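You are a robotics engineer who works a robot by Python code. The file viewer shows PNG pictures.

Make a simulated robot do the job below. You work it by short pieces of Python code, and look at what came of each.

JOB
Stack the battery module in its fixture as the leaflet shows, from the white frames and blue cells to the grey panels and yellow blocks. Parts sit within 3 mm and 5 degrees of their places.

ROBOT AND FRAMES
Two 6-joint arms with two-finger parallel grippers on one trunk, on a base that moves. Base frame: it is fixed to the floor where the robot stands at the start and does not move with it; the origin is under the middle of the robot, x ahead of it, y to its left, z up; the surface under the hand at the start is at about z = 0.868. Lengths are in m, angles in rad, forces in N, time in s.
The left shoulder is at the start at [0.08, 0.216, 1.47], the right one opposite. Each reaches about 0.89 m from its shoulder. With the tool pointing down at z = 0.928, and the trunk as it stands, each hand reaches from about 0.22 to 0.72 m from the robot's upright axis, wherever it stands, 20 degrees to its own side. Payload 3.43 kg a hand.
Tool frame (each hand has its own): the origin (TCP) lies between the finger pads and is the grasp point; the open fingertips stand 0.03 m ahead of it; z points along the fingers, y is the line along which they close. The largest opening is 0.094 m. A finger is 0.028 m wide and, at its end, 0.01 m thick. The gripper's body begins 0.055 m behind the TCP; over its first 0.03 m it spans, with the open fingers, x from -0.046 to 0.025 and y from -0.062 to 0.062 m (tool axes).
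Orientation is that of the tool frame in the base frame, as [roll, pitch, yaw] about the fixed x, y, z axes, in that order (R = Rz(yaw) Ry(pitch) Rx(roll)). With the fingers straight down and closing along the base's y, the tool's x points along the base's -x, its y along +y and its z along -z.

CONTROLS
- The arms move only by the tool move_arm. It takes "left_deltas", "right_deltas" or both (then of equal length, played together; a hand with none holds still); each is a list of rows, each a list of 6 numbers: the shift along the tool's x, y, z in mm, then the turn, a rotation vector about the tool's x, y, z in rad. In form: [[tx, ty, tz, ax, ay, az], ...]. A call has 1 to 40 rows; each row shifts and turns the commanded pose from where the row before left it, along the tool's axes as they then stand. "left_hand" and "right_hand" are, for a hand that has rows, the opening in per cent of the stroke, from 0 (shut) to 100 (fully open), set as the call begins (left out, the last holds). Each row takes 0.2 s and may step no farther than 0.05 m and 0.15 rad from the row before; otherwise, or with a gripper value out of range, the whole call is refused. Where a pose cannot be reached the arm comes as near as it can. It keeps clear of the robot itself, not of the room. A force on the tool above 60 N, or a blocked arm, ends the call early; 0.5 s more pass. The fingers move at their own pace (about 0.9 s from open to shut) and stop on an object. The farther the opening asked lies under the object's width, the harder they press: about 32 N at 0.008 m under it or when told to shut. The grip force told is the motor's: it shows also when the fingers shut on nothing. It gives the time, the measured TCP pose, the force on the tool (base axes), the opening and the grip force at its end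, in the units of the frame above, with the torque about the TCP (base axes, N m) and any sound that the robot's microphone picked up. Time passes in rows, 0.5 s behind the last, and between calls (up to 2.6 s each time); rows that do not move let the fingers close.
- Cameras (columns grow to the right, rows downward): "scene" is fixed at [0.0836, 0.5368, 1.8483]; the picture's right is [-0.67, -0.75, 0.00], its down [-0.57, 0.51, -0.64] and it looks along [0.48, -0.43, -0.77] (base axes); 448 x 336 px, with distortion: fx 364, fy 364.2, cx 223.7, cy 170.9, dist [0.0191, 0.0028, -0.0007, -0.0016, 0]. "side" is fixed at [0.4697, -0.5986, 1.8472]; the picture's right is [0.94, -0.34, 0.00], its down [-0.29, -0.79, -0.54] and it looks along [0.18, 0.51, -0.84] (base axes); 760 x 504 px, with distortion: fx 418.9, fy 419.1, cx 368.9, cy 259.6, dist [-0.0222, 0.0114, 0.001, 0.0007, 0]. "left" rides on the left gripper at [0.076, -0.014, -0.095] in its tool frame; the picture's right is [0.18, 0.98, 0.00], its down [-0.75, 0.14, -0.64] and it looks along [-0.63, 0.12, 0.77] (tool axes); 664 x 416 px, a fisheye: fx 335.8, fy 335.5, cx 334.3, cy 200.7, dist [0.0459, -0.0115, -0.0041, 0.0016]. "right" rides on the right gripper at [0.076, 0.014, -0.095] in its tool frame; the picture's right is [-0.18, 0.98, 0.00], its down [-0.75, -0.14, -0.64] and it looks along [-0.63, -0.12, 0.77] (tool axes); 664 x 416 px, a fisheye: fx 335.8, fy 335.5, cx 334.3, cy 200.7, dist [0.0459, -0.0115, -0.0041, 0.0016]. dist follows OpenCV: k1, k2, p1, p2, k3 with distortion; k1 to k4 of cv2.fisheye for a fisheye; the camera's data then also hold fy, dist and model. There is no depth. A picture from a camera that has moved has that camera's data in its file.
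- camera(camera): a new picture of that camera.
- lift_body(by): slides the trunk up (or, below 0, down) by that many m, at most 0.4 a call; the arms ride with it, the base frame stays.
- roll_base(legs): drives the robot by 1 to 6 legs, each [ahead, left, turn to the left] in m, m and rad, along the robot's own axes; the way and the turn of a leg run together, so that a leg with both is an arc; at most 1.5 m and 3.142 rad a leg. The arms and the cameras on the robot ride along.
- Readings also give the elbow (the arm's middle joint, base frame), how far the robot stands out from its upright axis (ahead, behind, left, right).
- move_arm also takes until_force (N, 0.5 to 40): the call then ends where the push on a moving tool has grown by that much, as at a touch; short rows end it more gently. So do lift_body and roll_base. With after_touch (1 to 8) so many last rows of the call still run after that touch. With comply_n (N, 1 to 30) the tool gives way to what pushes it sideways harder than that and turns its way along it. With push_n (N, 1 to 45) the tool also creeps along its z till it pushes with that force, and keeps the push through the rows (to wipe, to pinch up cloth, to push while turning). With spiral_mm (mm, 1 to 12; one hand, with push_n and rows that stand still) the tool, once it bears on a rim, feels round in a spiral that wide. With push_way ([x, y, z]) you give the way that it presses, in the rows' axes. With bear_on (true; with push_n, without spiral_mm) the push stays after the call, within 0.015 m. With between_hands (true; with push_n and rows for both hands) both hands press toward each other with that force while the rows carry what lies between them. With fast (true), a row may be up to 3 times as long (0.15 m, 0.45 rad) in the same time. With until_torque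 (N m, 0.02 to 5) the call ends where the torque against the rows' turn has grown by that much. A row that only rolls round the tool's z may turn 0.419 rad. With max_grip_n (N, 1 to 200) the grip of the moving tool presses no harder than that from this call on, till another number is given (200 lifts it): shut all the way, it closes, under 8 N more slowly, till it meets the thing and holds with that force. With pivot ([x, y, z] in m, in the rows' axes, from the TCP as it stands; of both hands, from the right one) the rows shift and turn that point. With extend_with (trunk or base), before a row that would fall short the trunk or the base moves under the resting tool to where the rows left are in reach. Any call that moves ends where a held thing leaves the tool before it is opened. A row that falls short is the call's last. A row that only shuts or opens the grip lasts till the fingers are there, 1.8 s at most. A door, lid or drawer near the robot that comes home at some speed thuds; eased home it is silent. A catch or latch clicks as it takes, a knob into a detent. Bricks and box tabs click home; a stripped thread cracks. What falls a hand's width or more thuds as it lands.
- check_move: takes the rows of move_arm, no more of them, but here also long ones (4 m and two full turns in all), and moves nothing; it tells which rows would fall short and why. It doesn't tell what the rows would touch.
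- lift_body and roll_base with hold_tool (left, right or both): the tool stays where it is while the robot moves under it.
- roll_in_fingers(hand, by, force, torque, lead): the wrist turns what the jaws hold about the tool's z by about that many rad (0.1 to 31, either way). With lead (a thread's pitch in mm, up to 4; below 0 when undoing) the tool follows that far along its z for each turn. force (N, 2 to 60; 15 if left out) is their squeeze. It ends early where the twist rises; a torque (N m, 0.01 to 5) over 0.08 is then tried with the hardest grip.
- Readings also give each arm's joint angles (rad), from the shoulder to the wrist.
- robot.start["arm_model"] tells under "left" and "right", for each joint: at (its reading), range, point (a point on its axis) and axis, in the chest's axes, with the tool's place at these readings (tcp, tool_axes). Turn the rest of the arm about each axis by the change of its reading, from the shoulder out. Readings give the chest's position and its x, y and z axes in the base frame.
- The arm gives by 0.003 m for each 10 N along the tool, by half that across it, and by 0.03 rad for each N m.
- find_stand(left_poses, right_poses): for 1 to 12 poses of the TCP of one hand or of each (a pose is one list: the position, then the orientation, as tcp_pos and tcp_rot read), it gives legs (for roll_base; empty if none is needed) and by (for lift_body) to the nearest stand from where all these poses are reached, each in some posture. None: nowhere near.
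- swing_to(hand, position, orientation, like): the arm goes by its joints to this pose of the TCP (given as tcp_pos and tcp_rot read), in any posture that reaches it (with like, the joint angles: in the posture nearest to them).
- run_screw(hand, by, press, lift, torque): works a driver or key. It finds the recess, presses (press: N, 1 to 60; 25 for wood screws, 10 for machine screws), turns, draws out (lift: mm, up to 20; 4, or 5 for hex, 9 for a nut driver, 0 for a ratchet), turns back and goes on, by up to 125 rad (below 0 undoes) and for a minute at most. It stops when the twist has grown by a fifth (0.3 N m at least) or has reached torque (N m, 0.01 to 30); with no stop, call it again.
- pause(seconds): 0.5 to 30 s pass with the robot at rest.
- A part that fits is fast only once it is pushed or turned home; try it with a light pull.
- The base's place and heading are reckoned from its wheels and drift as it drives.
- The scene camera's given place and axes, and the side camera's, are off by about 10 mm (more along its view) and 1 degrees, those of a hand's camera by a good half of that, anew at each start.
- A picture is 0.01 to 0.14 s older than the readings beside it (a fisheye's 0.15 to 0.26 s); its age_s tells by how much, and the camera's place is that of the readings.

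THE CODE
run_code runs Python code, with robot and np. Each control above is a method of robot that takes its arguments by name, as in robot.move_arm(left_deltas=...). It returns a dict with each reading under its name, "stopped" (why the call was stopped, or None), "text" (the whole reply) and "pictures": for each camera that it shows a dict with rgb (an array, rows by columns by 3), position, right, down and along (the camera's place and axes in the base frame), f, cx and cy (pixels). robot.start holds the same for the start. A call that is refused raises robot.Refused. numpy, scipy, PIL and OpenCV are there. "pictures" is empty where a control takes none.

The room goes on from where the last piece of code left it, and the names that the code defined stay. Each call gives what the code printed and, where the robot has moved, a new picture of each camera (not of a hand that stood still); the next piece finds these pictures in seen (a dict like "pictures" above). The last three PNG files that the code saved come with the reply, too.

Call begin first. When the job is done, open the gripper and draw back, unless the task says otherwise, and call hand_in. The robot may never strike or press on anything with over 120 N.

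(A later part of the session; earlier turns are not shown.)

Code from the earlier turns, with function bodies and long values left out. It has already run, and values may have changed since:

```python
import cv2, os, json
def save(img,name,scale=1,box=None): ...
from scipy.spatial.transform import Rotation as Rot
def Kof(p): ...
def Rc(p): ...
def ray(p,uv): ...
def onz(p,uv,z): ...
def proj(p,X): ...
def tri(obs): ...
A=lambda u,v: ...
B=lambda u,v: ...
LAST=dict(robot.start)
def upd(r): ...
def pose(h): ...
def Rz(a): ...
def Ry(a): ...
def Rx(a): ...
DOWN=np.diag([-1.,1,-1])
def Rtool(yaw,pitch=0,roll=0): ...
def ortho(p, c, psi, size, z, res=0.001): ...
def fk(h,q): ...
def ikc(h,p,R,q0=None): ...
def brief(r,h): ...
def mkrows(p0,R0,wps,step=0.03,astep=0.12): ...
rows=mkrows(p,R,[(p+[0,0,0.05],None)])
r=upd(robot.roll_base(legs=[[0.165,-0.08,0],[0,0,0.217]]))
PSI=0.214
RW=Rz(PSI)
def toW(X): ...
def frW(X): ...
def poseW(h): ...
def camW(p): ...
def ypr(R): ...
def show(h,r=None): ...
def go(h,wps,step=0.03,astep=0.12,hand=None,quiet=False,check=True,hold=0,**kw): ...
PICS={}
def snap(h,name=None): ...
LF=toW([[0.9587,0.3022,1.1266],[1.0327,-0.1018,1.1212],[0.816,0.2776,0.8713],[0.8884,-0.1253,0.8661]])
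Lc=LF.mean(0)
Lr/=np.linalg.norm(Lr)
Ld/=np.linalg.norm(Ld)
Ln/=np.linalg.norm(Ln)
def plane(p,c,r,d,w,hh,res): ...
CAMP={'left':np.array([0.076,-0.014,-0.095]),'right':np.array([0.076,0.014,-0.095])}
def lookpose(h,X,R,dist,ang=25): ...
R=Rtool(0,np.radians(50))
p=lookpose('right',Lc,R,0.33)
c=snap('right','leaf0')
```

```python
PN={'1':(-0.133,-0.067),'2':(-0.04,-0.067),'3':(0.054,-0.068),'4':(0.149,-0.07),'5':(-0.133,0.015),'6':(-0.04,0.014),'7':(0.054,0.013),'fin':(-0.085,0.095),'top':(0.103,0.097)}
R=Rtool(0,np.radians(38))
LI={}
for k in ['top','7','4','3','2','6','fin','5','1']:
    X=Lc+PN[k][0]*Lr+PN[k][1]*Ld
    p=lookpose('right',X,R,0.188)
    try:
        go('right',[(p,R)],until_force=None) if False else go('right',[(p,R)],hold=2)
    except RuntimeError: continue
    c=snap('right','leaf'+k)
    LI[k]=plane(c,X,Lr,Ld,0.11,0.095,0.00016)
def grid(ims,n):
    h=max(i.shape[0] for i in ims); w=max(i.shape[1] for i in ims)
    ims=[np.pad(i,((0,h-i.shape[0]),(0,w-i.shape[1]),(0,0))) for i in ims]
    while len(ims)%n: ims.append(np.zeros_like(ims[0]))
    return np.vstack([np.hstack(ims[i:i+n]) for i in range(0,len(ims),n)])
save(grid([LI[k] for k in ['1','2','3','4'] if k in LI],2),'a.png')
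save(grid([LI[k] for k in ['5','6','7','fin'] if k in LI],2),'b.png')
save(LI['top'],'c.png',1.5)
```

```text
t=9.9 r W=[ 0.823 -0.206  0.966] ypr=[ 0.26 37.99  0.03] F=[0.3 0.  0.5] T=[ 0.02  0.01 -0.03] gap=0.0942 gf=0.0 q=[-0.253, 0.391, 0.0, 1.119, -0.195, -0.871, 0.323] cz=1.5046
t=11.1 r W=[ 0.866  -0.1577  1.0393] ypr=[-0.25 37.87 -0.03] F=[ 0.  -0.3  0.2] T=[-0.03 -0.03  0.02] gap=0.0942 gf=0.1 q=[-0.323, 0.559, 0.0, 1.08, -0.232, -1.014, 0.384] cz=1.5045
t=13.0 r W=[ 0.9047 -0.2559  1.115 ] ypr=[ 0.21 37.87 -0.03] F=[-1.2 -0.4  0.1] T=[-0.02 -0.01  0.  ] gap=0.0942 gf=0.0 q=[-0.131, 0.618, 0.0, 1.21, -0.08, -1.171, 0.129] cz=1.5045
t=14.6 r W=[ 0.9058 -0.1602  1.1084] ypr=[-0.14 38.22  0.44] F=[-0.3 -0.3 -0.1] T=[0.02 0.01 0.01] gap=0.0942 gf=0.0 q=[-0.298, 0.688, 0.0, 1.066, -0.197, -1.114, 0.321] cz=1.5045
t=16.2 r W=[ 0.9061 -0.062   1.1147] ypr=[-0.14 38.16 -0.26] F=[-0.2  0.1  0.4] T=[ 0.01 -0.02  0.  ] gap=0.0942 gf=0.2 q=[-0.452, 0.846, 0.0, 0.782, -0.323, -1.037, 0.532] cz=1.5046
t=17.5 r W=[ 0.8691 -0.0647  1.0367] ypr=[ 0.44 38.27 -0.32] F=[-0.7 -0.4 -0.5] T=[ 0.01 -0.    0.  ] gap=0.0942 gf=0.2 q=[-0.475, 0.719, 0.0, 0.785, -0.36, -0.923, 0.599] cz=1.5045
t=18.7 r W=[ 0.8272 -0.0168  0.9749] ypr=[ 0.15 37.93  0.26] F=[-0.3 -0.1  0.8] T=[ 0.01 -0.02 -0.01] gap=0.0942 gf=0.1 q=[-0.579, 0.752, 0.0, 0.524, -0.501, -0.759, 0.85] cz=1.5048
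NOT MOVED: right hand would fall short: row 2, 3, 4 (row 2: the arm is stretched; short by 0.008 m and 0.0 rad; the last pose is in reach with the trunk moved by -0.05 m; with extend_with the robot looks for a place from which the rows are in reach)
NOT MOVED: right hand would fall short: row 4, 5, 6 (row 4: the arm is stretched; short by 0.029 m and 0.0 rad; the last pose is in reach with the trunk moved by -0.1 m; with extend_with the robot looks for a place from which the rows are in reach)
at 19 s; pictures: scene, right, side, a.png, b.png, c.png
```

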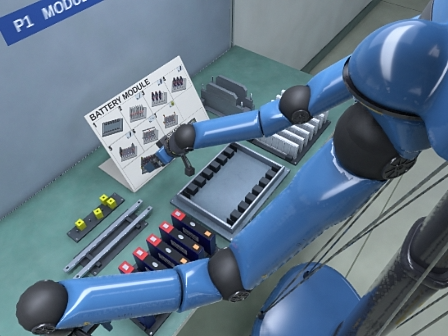

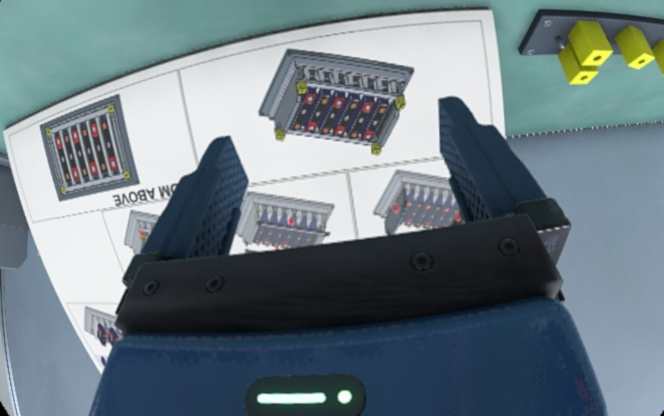

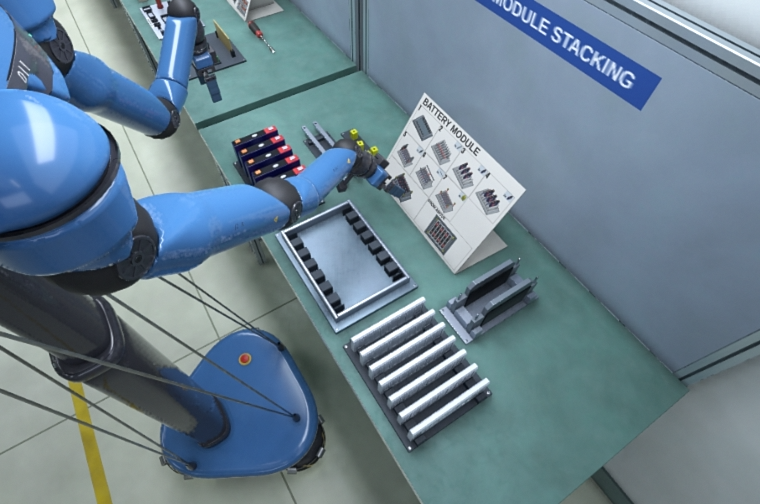

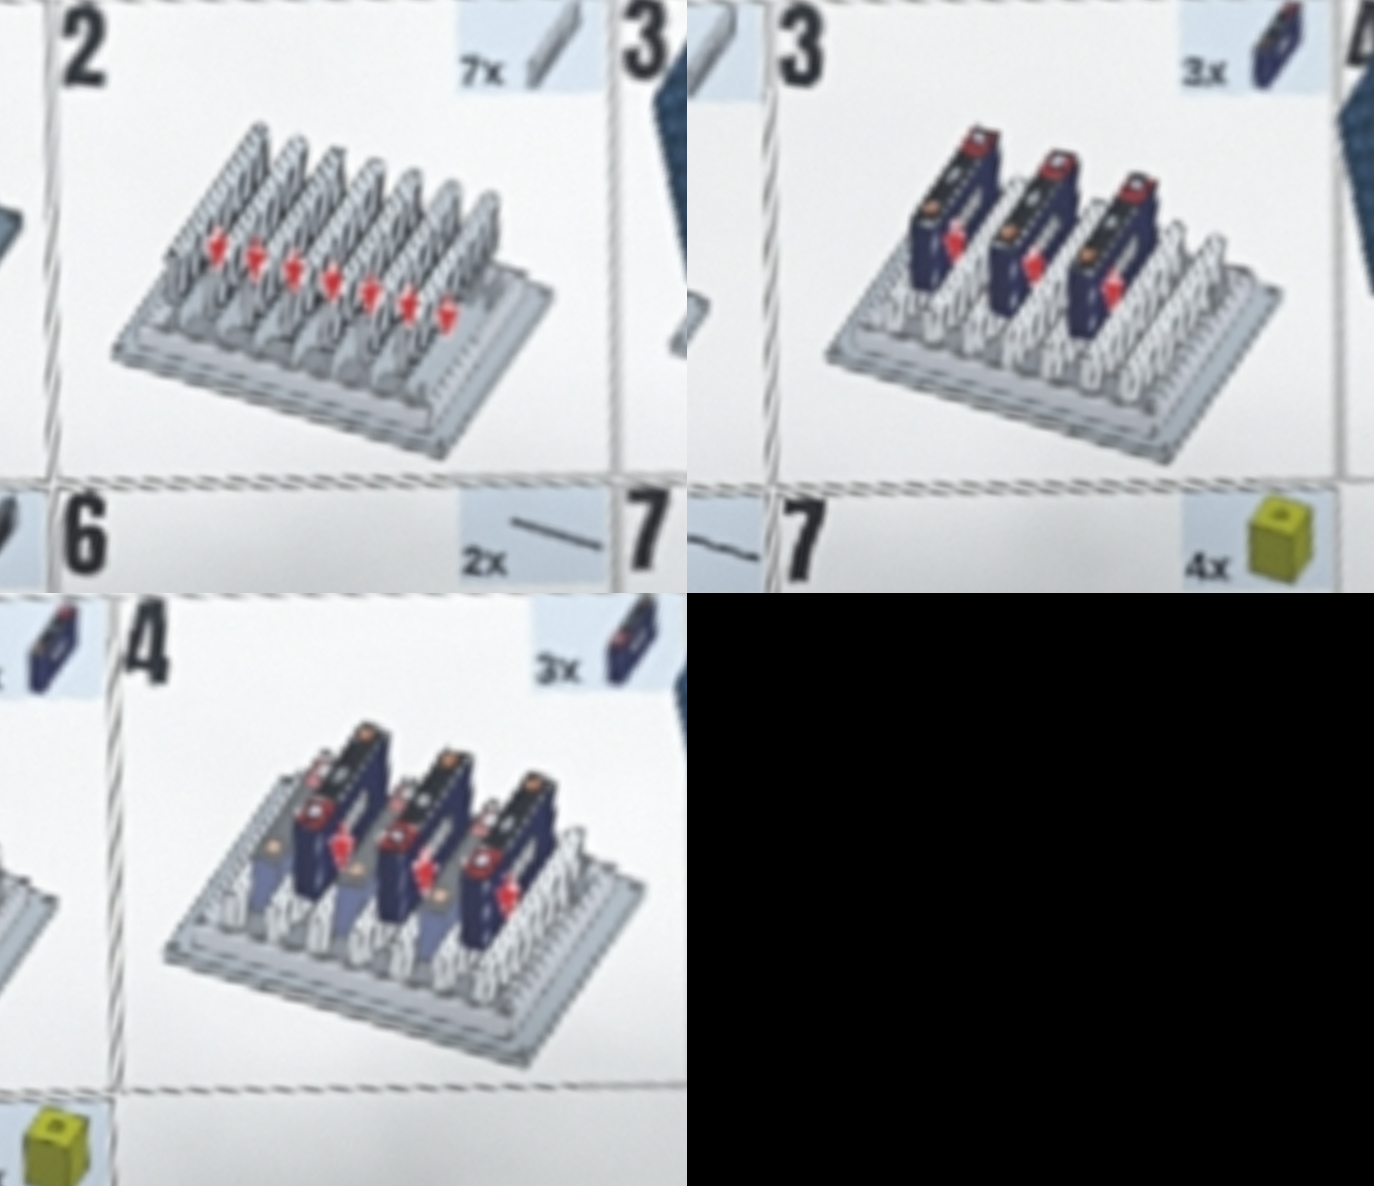

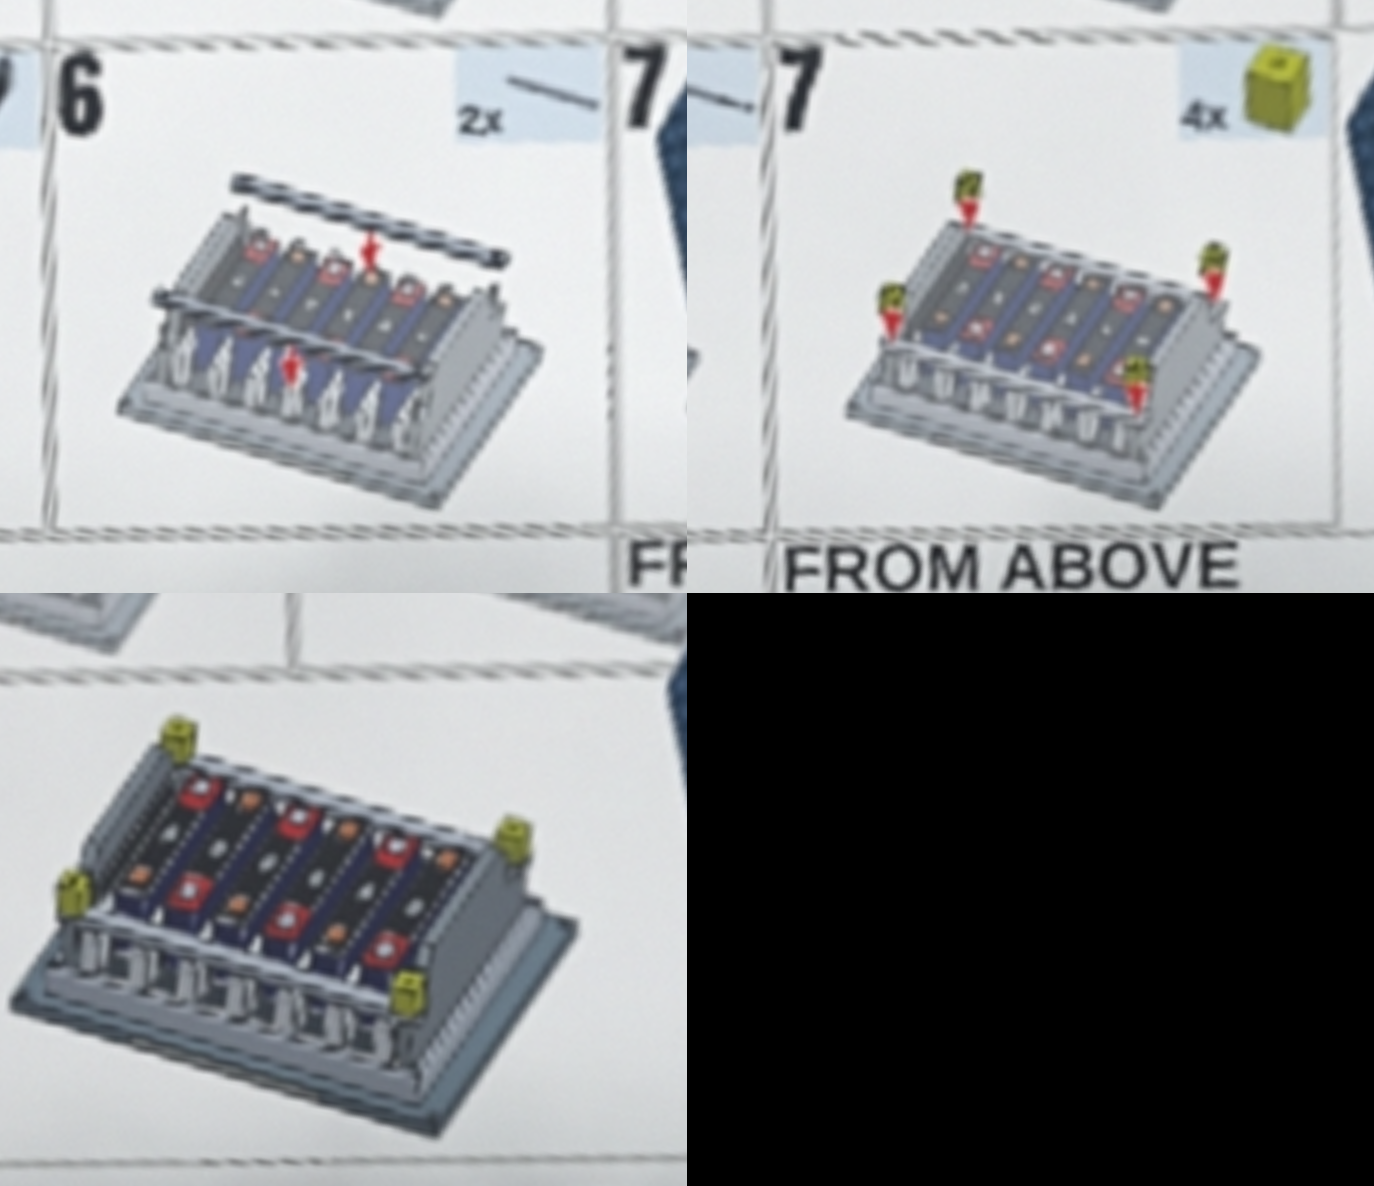

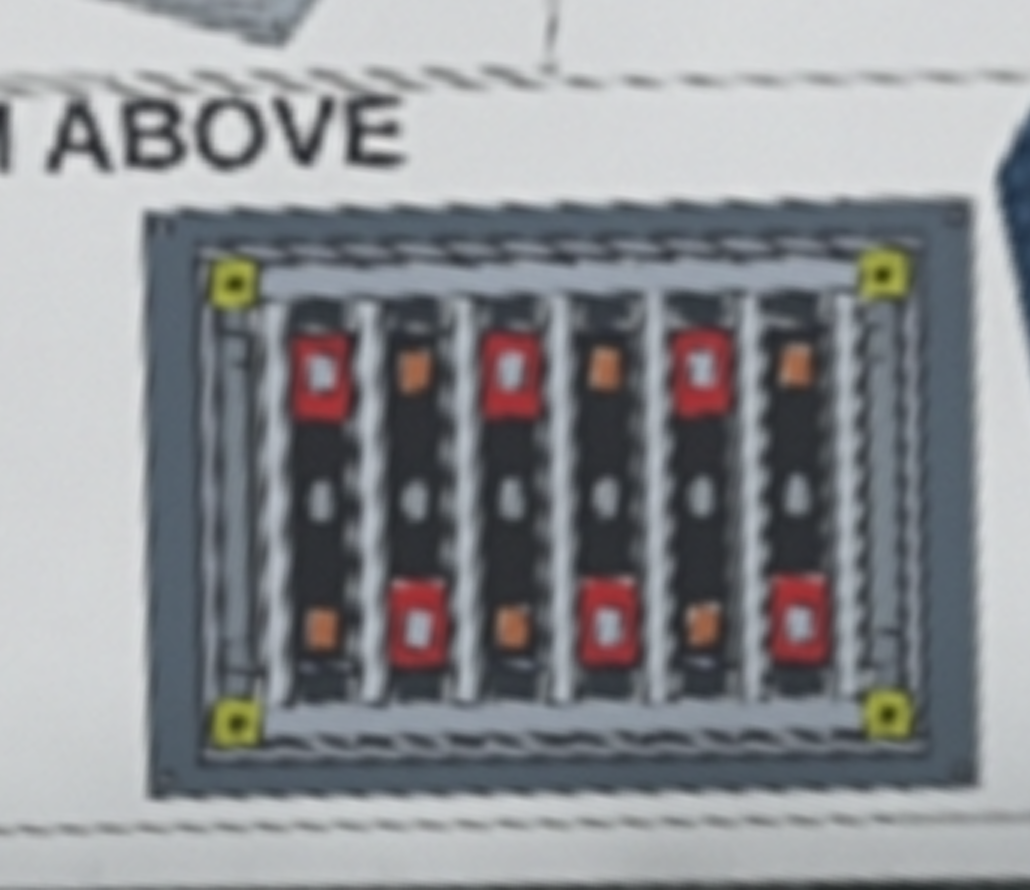

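```python
R=Rtool(np.radians(20),np.radians(45))
for k in ['5','1']:
    X=Lc+PN[k][0]*Lr+PN[k][1]*Ld
    p=lookpose('right',X,R,0.205 if k=='5' else 0.22)
    tips=[(p+R@np.array([sx*0.014,sy*0.057,0.03])-Lc)@Ln for sx in(-1,1) for sy in(-1,1)]
    print(p,np.round(tips,3))
    if min(tips)<0.025: continue
    try: go('right',[(p,R)],hold=2)
    except RuntimeError: continue
    c=snap('right','leaf'+k)
    LI[k]=plane(c,X,Lr,Ld,0.11,0.095,0.00014)
save(grid([LI[k] for k in ['1','5'] if k in LI],2),'a.png')
```

```text
[0.8497 0.0065 1.0413] [0.039 0.075 0.045 0.081]
t=20.0 r W=[0.8505 0.0062 1.0402] ypr=[19.51 44.81  0.03] F=[0.1 0.1 0.1] T=[-0.03 -0.    0.  ] gap=0.0942 gf=0.1 q=[-0.532, 0.66, 0.0, 0.855, -0.194, -0.75, 0.276] cz=1.505
[0.8765 0.0013 1.1176] [0.053 0.089 0.059 0.095]
t=21.3 r W=[0.8788 0.0011 1.1175] ypr=[19.92 44.86  0.21] F=[ 0.8 -0.9 -0.5] T=[-0.01  0.   -0.03] gap=0.0942 gf=0.0 q=[-0.499, 0.723, 0.0, 0.983, -0.127, -0.93, 0.182] cz=1.505
at 21 s; pictures: scene, right, side, a.png
```

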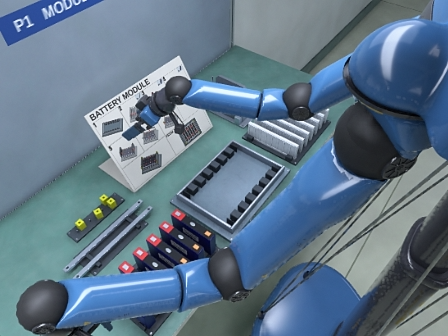

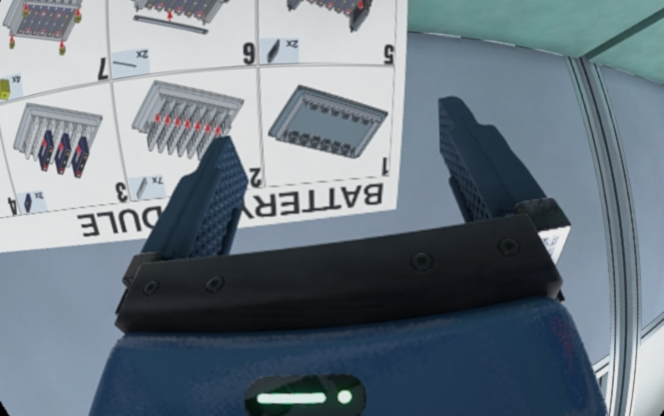

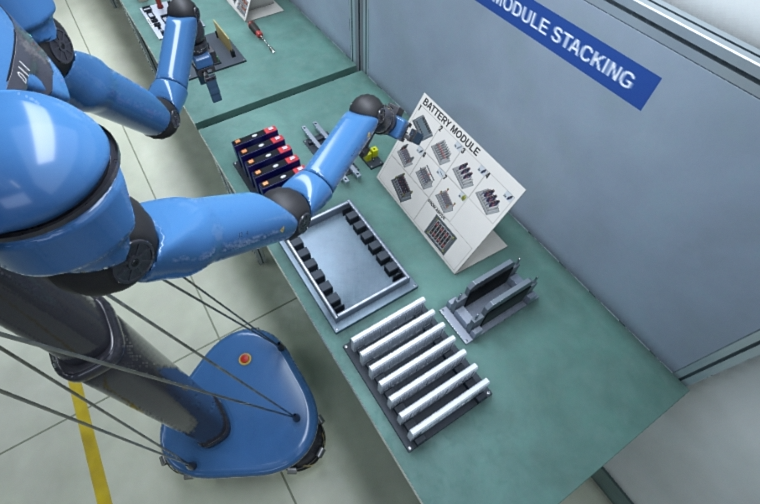

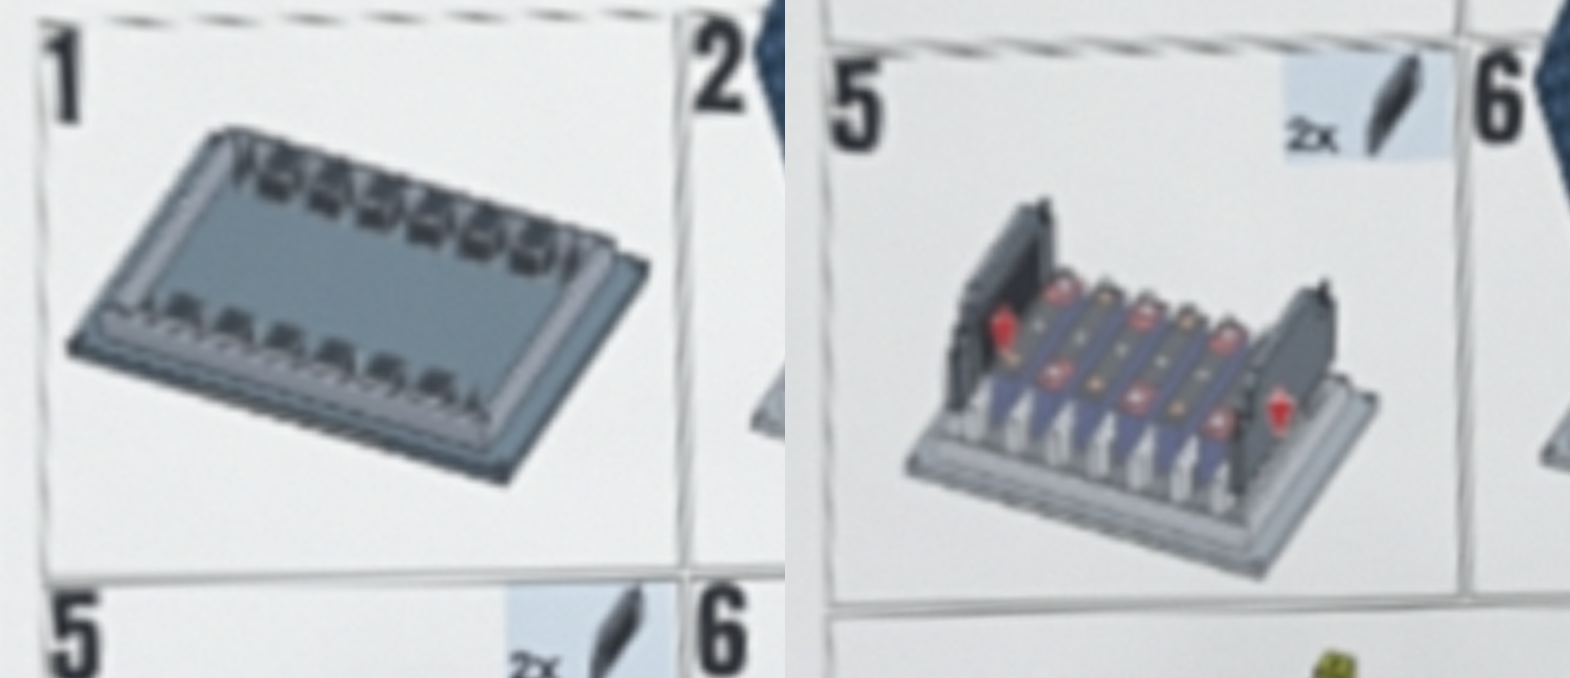

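```python
go('right',[((0.80,-0.12,1.12),Rtool(0,np.radians(20))),((0.72,-0.2,1.09),Rtool(0,0))])
r=upd(robot.roll_base(legs=[[-0.07,0,0]])); show('right'); print(r['robot x, y, heading'],toW(r['chest position']))
for d in [[0,0,0],[0,0,0],[10,0,0],[-10,0,0],[0,10,0],[0,-10,0],[0,0,10],[0,0,-10],[0,1,0],[0,1,0],[0,1,0],[0,-1,0],[0,-1,0],[0,-1,0]]:
    r=upd(robot.move_arm(right_deltas=[d+[0,0,0]])); print(d,end=' '); show('right')
```

```text
t=23.6 r W=[ 0.7165 -0.2015  1.0899] ypr=[0.03 0.23 0.02] F=[-0.1 -0.1  0.3] T=[ 0.04  0.02 -0.02] gap=0.0942 gf=0.1 q=[-0.26, 0.482, 0.0, 1.504, -0.003, -1.984, 0.255] cz=1.5049
t=25.2 r W=[ 0.641  -0.1988  1.0937] ypr=[-0.14  0.57 -0.26] F=[0.1 0.4 0.3] T=[-0.01 -0.03  0.03] gap=0.0942 gf=0.1 q=[-0.26, 0.483, 0.0, 1.501, -0.005, -1.981, 0.257] cz=1.5041
[0.0955, -0.0905, 0.211] [ 0.0695 -0.1117  1.5041]
[0, 0, 0] t=26.5 r W=[ 0.6463 -0.2007  1.0889] ypr=[-0.02  0.23 -0.38] F=[0.2 0.4 0.2] T=[-0.01  0.01 -0.01] gap=0.0942 gf=0.0 q=[-0.258, 0.487, 0.0, 1.492, -0.005, -1.977, 0.255] cz=1.5046
[0, 0, 0] t=27.5 r W=[ 0.6462 -0.2003  1.089 ] ypr=[-0.02  0.23 -0.38] F=[-0.5 -0.1 -0.6] T=[-0.02 -0.02  0.01] gap=0.0942 gf=0.0 q=[-0.26, 0.485, 0.0, 1.499, -0.005, -1.981, 0.257] cz=1.5051
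[10, 0, 0] t=28.2 r W=[ 0.6358 -0.2002  1.0887] ypr=[-0.02  0.23 -0.38] F=[-0.2  0.2 -0.2] T=[ 0.02 -0.    0.  ] gap=0.0942 gf=0.0 q=[-0.265, 0.456, 0.0, 1.546, -0.005, -1.998, 0.26] cz=1.5043
[-10, 0, 0] t=28.9 r W=[ 0.6457 -0.1989  1.0884] ypr=[-0.02  0.11 -0.38] F=[ 0.2 -0.6 -0.2] T=[0. 0. 0.] gap=0.0942 gf=0.1 q=[-0.262, 0.482, 0.0, 1.501, -0.005, -1.981, 0.257] cz=1.5053
[0, 10, 0] t=29.5 r W=[ 0.6459 -0.1875  1.0902] ypr=[-0.02  0.23 -0.44] F=[ 0.2  0.1 -1.6] T=[ 0.    0.   -0.02] gap=0.0942 gf=0.0 q=[-0.283, 0.489, 0.0, 1.491, -0.005, -1.977, 0.278] cz=1.5053
[0, -10, 0] t=30.2 r W=[ 0.6448 -0.1978  1.0903] ypr=[-0.02  0.23 -0.38] F=[ 0.4 -0.6 -0.6] T=[-0.01  0.   -0.01] gap=0.0942 gf=0.1 q=[-0.264, 0.483, 0.0, 1.503, -0.005, -1.983, 0.26] cz=1.5053
[0, 0, 10] t=30.8 r W=[ 0.6464 -0.2003  1.0808] ypr=[-0.02  0.23 -0.38] F=[0.4 0.3 0.5] T=[0.   0.01 0.03] gap=0.0942 gf=0.1 q=[-0.262, 0.475, 0.0, 1.484, -0.005, -1.957, 0.257] cz=1.5053
[0, 0, -10] t=31.4 r W=[ 0.6452 -0.1977  1.0905] ypr=[-0.02  0.23 -0.38] F=[-0.2 -0.3 -0.5] T=[-0.01 -0.03 -0.03] gap=0.0942 gf=0.1 q=[-0.264, 0.483, 0.0, 1.504, -0.005, -1.984, 0.26] cz=1.5053
[0, 1, 0] t=31.9 r W=[ 0.6445 -0.1959  1.0903] ypr=[-0.02  0.23 -0.38] F=[ 0.7 -0.5  0.7] T=[-0.01  0.03  0.  ] gap=0.0942 gf=0.0 q=[-0.265, 0.483, 0.0, 1.503, -0.005, -1.983, 0.262] cz=1.5053
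[0, 1, 0] t=32.2 r W=[ 0.6444 -0.1958  1.0902] ypr=[-0.02  0.23 -0.38] F=[-0.   0.3  0.6] T=[-0.   -0.01 -0.03] gap=0.0942 gf=0.1 q=[-0.265, 0.483, 0.0, 1.503, -0.005, -1.983, 0.262] cz=1.5053
[0, 1, 0] t=32.9 r W=[ 0.6454 -0.1956  1.0904] ypr=[-0.02  0.23 -0.38] F=[ 1.1 -0.7  0.7] T=[-0.02 -0.01  0.01] gap=0.0942 gf=0.1 q=[-0.269, 0.485, 0.0, 1.499, -0.005, -1.983, 0.264] cz=1.5053
[0, -1, 0] t=33.4 r W=[ 0.647  -0.1969  1.0893] ypr=[-0.02  0.23 -0.38] F=[-0.   0.7 -0.1] T=[0.01 0.01 0.01] gap=0.0942 gf=0.1 q=[-0.265, 0.485, 0.0, 1.497, -0.005, -1.981, 0.26] cz=1.5053
[0, -1, 0] t=34.1 r W=[ 0.6465 -0.1984  1.0888] ypr=[-0.02  0.23 -0.38] F=[ 0.1  0.7 -0.9] T=[-0.02 -0.02 -0.01] gap=0.0942 gf=0.1 q=[-0.262, 0.483, 0.0, 1.499, -0.005, -1.981, 0.258] cz=1.5053
[0, -1, 0] t=34.4 r W=[ 0.6461 -0.1981  1.0902] ypr=[-0.02  0.23 -0.38] F=[-0.3  0.2  0.4] T=[-0.02 -0.05 -0.03] gap=0.0942 gf=0.1 q=[-0.264, 0.485, 0.0, 1.499, -0.005, -1.981, 0.258] cz=1.5053
at 34 s; pictures: scene, right, left, side
```

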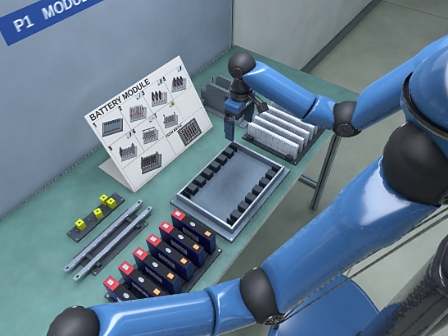

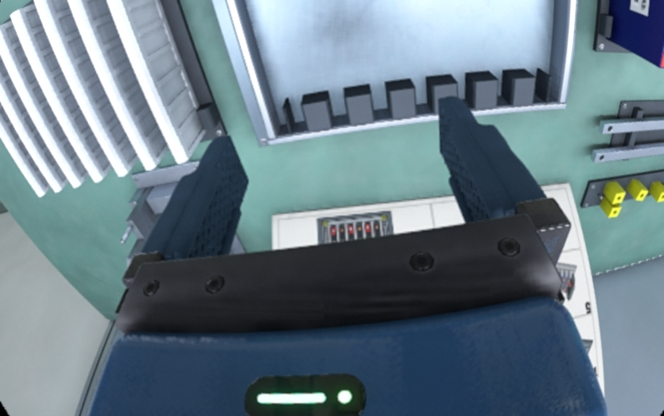

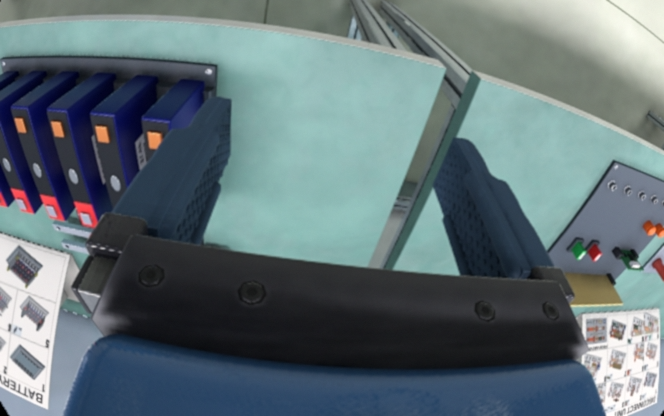

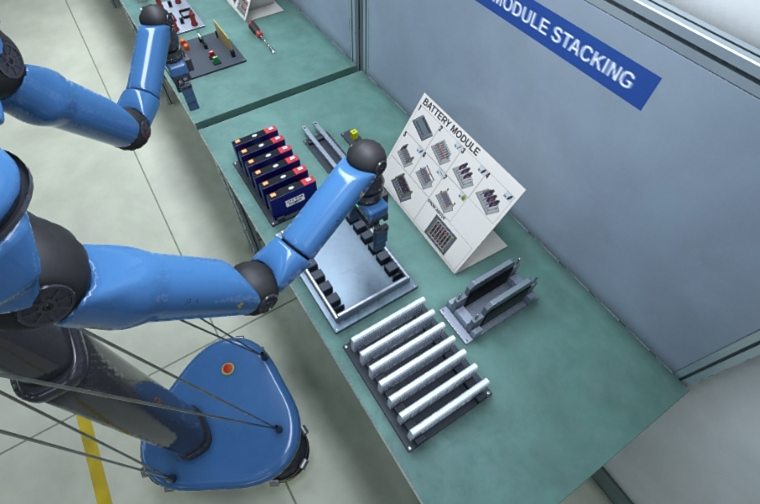

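```python
CMD={'right':[np.array([0.6457,-0.1985,1.0895]),poseW('right')[1]],'left':list(poseW('left'))}
def resync(h): CMD[h]=list(poseW(h))
def go(h,wps,step=0.03,astep=0.12,hand=None,quiet=False,check=True,hold=0,alpha=0.3,**kw):
    p,R=CMD[h]
    rows=mkrows(p,R,wps,step,astep)+[[0.]*6]*hold
    if check:
        c=robot.check_move(**{h+'_deltas':rows[:40]})
        if 'every row is in reach' not in c['text']:
            print('NOT MOVED:',c['text']); raise RuntimeError('reach')
    for i in range(0,len(rows),40):
        a={h+'_deltas':rows[i:i+40]}
        if hand is not None: a[h+'_hand']=hand
        r=upd(robot.move_arm(**a,**kw))
        if r['stopped']: break
    pm,Rm=poseW(h)
    if r['stopped']: resync(h); e=np.zeros(3)
    else:
        for p1,R1 in wps:
            p=np.array(p1,float); R=R if R1 is None else R1
        e=pm-p; er=Rot.from_matrix(Rm@R.T).as_rotvec()
        CMD[h]=[p+alpha*e,Rot.from_rotvec(alpha*er).as_matrix()@R]
    if not quiet or r['stopped']: print('err',(e*1000).round(1),end=' '); show(h,r)
    return r
D=np.radians
def Rt(yaw,lean=0,side=0):
    # tool turned by yaw (deg) about its own axis; lean: tip leans forward (+a); side: tip leans left (+b)
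    return Ry(-D(lean))@Rx(D(side))@Rz(D(yaw))@DOWN
views=[((0.52,-0.115,1.04),Rt(0)),((0.58,-0.115,1.00),Rt(0)),((0.50,-0.06,0.99),Rt(0)),((0.50,-0.2,0.99),Rt(0))]
for i,(p,R) in enumerate(views):
    try: go('right',[(p,R)],hold=3)
    except RuntimeError: continue
    c=snap('right','fr%d'%i)
save(PICS['fr0']['rgb'][::-1,::-1].copy(),'a.png',2)
save(PICS['fr1']['rgb'][::-1,::-1].copy(),'b.png',2)
save(PICS['fr2']['rgb'][::-1,::-1].copy(),'c.png',2)
```

```text
err [ 3.  -1.3 -0.2] t=36.3 r W=[ 0.523  -0.1163  1.0398] ypr=[-0.08  0.06  0.21] F=[-0.  -1.   0.7] T=[0.01 0.02 0.02] gap=0.0942 gf=0.0 q=[-0.524, 0.218, 0.0, 1.742, 0.0, -1.958, 0.522] cz=1.5053
err [-1.1 -1.2  0.8] t=37.6 r W=[ 0.5789 -0.1162  1.0008] ypr=[-0.08  0.06  0.21] F=[0.4 0.2 0.4] T=[-0.02 -0.01  0.01] gap=0.0942 gf=0.0 q=[-0.464, 0.342, 0.0, 1.438, 0.0, -1.778, 0.463] cz=1.5045
err [-1.  -1.8  1.5] t=39.2 r W=[ 0.499  -0.0618  0.9915] ypr=[-0.08  0.06  0.21] F=[ 0.4  1.3 -0.1] T=[0.03 0.01 0.01] gap=0.0942 gf=0.0 q=[-0.661, 0.225, 0.0, 1.578, 0.0, -1.801, 0.66] cz=1.5047
err [0.5 0.2 2.2] t=40.9 r W=[ 0.5005 -0.1998  0.9922] ypr=[-0.08  0.06  0.21] F=[ 0.3  0.  -0.6] T=[-0.01  0.   -0.01] gap=0.0942 gf=0.2 q=[-0.354, 0.042, 0.0, 1.812, 0.002, -1.852, 0.353] cz=1.5056
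at 41 s; pictures: scene, right, side, a.png, b.png, c.png
```

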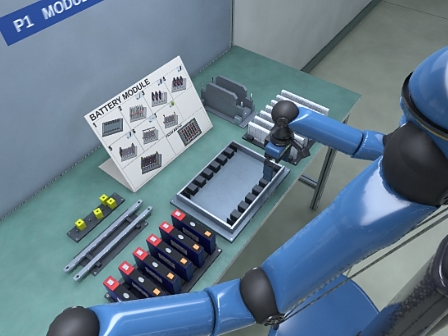

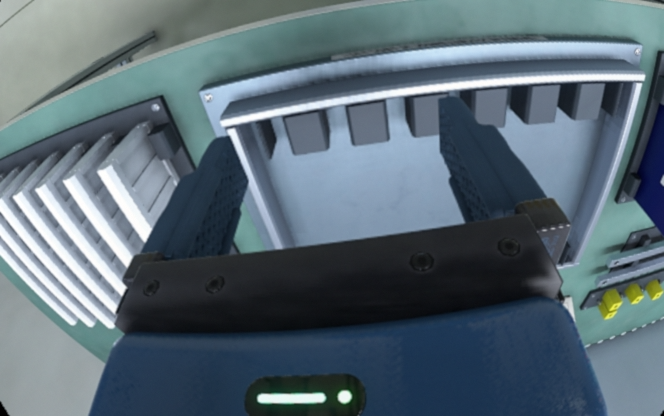

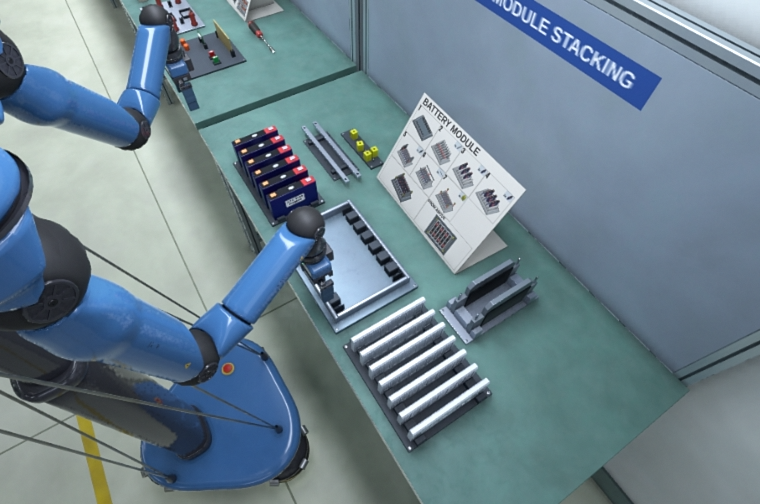

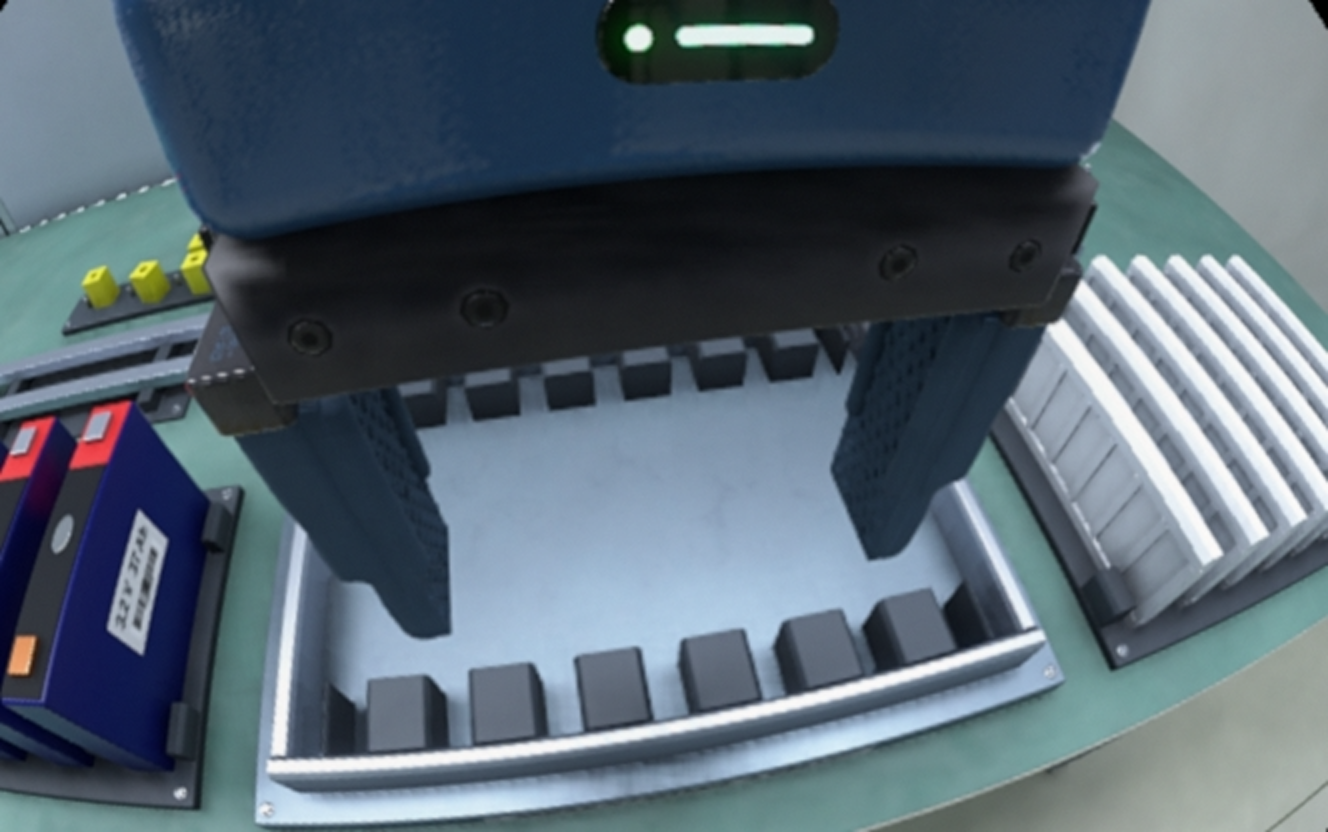

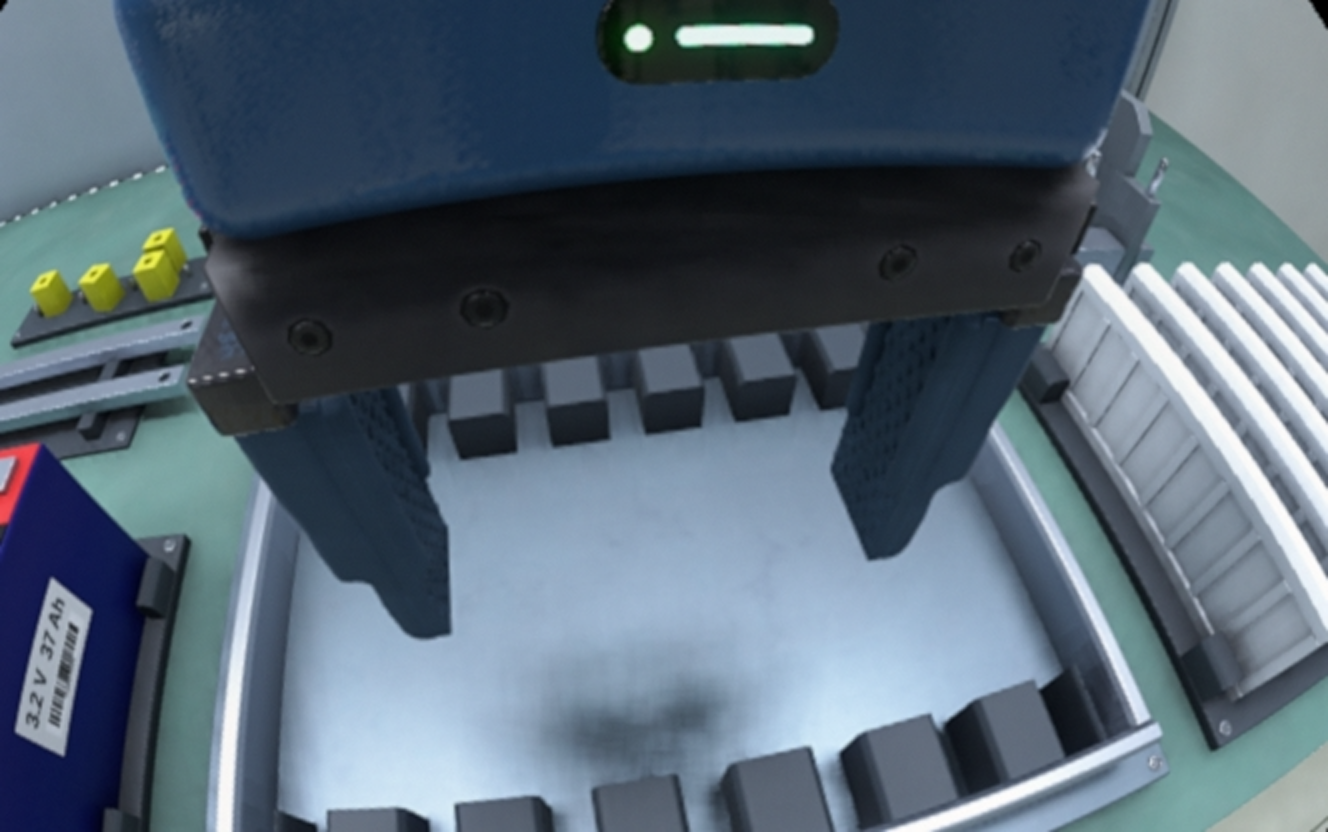

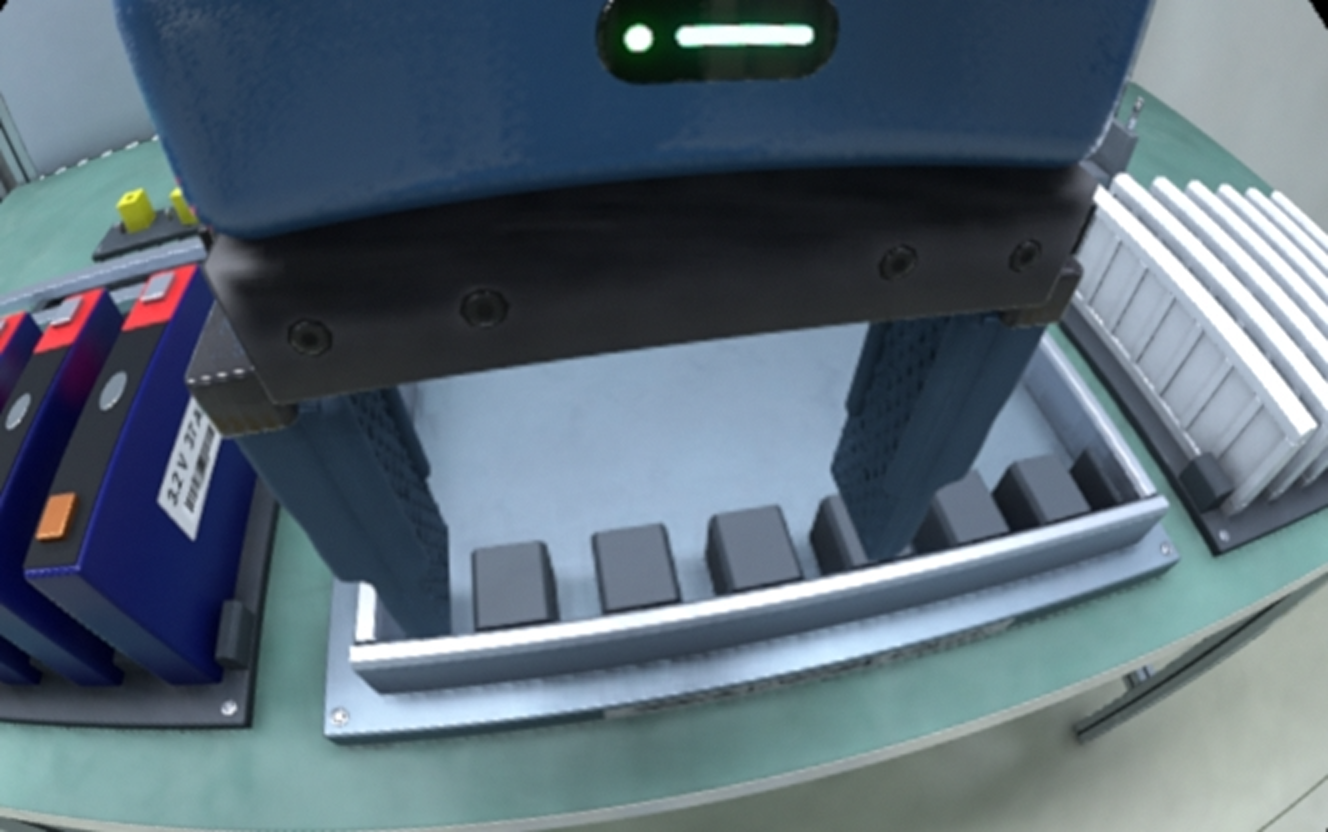

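```python
views=[((0.60,-0.22,1.05),Rt(-60,5)),((0.60,-0.06,1.04),Rt(-90)),((0.60,-0.15,1.04),Rt(0,5)),((0.60,-0.19,1.04),Rt(90)),((0.60,-0.10,1.00),Rt(90)),((0.66,-0.115,1.06),Rt(175)),((0.63,-0.115,1.08),Rt(175,20)),((0.63,-0.2,0.99),Rt(175,10)),((0.55,-0.06,0.99),Rt(175,5)),((0.60,-0.14,1.08),Rt(90,15,-15)),((0.56,-0.115,1.08),Rt(0,20))]
for i,(p,R) in enumerate(views):
    try: go('right',[(p,R)],hold=3)
    except RuntimeError: continue
    c=snap('right','fr%d'%(i+4))
ks=[k for k in PICS if k.startswith('fr')][4:]
print(ks)
save(grid([PICS[k]['rgb'] for k in ks[:6]],2),'a.png')
save(grid([PICS[k]['rgb'] for k in ks[6:]],2),'b.png')
```

```text
err [-0.9 -0.9 -0.5] t=43.4 r W=[ 0.5991 -0.2209  1.0495] ypr=[-60.02   2.64   4.27] F=[0.4 0.6 0. ] T=[ 0.02 -0.01 -0.03] gap=0.0942 gf=0.3 q=[-0.251, 0.269, 0.0, 1.696, -0.026, -1.883, 1.285] cz=1.5046
err [ 0.1 -2.8  0.7] t=45.2 r W=[ 0.6001 -0.0628  1.0407] ypr=[-89.87   0.17  -0.03] F=[-0.8  0.5 -0.3] T=[0.   0.   0.04] gap=0.0942 gf=0.0 q=[-0.545, 0.485, 0.0, 1.339, -0.003, -1.824, 2.11] cz=1.5046
err [-0.3  1.2 -1.2] t=48.7 r W=[ 0.5997 -0.1488  1.0388] ypr=[ 0.15  4.98 -0.38] F=[0.2 0.5 0. ] T=[0.   0.02 0.05] gap=0.0942 gf=0.0 q=[-0.401, 0.325, 0.0, 1.585, -0.04, -1.833, 0.387] cz=1.5046
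err [ 1.2  0.9 -0.4] t=52.2 r W=[ 0.6012 -0.1891  1.0396] ypr=[89.87 -0.    0.15] F=[-0.3 -0.5  0.5] T=[-0.02  0.    0.  ] gap=0.0942 gf=0.0 q=[-0.305, 0.337, 0.0, 1.569, 0.0, -1.908, -1.265] cz=1.5046
err [-0.4  0.7 -0.8] t=53.8 r W=[ 0.5996 -0.0993  0.9992] ypr=[89.76 -0.    0.15] F=[ 0.3 -0.9  0.6] T=[ 0.01  0.01 -0.03] gap=0.0942 gf=0.1 q=[-0.478, 0.422, 0.0, 1.314, 0.0, -1.737, -1.093] cz=1.5046
err [ 0.8 -0.2 -2. ] t=57.0 r W=[ 0.6608 -0.1152  1.058 ] ypr=[174.84   0.29  -0.09] F=[ 0.1  0.4 -0.4] T=[ 0.01 -0.02  0.  ] gap=0.0942 gf=0.1 q=[-0.4, 0.588, 0.0, 1.223, 0.003, -1.815, -2.653] cz=1.5046
err [1.  2.1 0.5] t=58.5 r W=[ 0.631  -0.1129  1.0805] ypr=[174.5  -20.11  -1.75] F=[-0.  -0.1  0.2] T=[-0.03 -0.    0.01] gap=0.0942 gf=0.1 q=[-0.492, 0.337, 0.0, 1.662, -0.166, -1.686, -2.608] cz=1.5046
err [1.1 1.7 0.8] t=60.2 r W=[ 0.6311 -0.1983  0.9908] ypr=[175.02 -10.08  -0.78] F=[ 0.2 -0.6 -0.2] T=[ 0.02 -0.02 -0.03] gap=0.0942 gf=0.2 q=[-0.29, 0.291, 0.0, 1.471, -0.049, -1.595, -2.773] cz=1.5038
err [2.7 0.5 0.6] t=62.1 r W=[ 0.5527 -0.0595  0.9906] ypr=[175.07  -4.87  -0.66] F=[ 0.3 -0.8 -0.3] T=[-0.01  0.01  0.01] gap=0.0942 gf=0.0 q=[-0.618, 0.307, 0.0, 1.454, -0.047, -1.689, -2.45] cz=1.5042
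err [-1.4 -0.4  0.3] t=65.4 r W=[ 0.5986 -0.1404  1.0803] ypr=[ 86.15 -14.5  -15.33] F=[ 0.5  0.1 -0.2] T=[-0.02  0.   -0.01] gap=0.0942 gf=0.0 q=[-0.553, 0.34, 0.0, 1.651, -0.379, -1.887, -1.124] cz=1.5042
err [-0.2 -1.  -0.3] t=68.9 r W=[ 0.5598 -0.116   1.0797] ypr=[-0.02 19.94 -0.26] F=[ 0.1 -0.  -0.4] T=[ 0.03 -0.02  0.02] gap=0.0942 gf=0.1 q=[-0.569, 0.176, 0.0, 1.892, -0.188, -1.77, 0.499] cz=1.5042
['fr4', 'fr5', 'fr6', 'fr7', 'fr8', 'fr9', 'fr10', 'fr11', 'fr12', 'fr13', 'fr14']
at 69 s; pictures: scene, right, side, a.png, b.png
```

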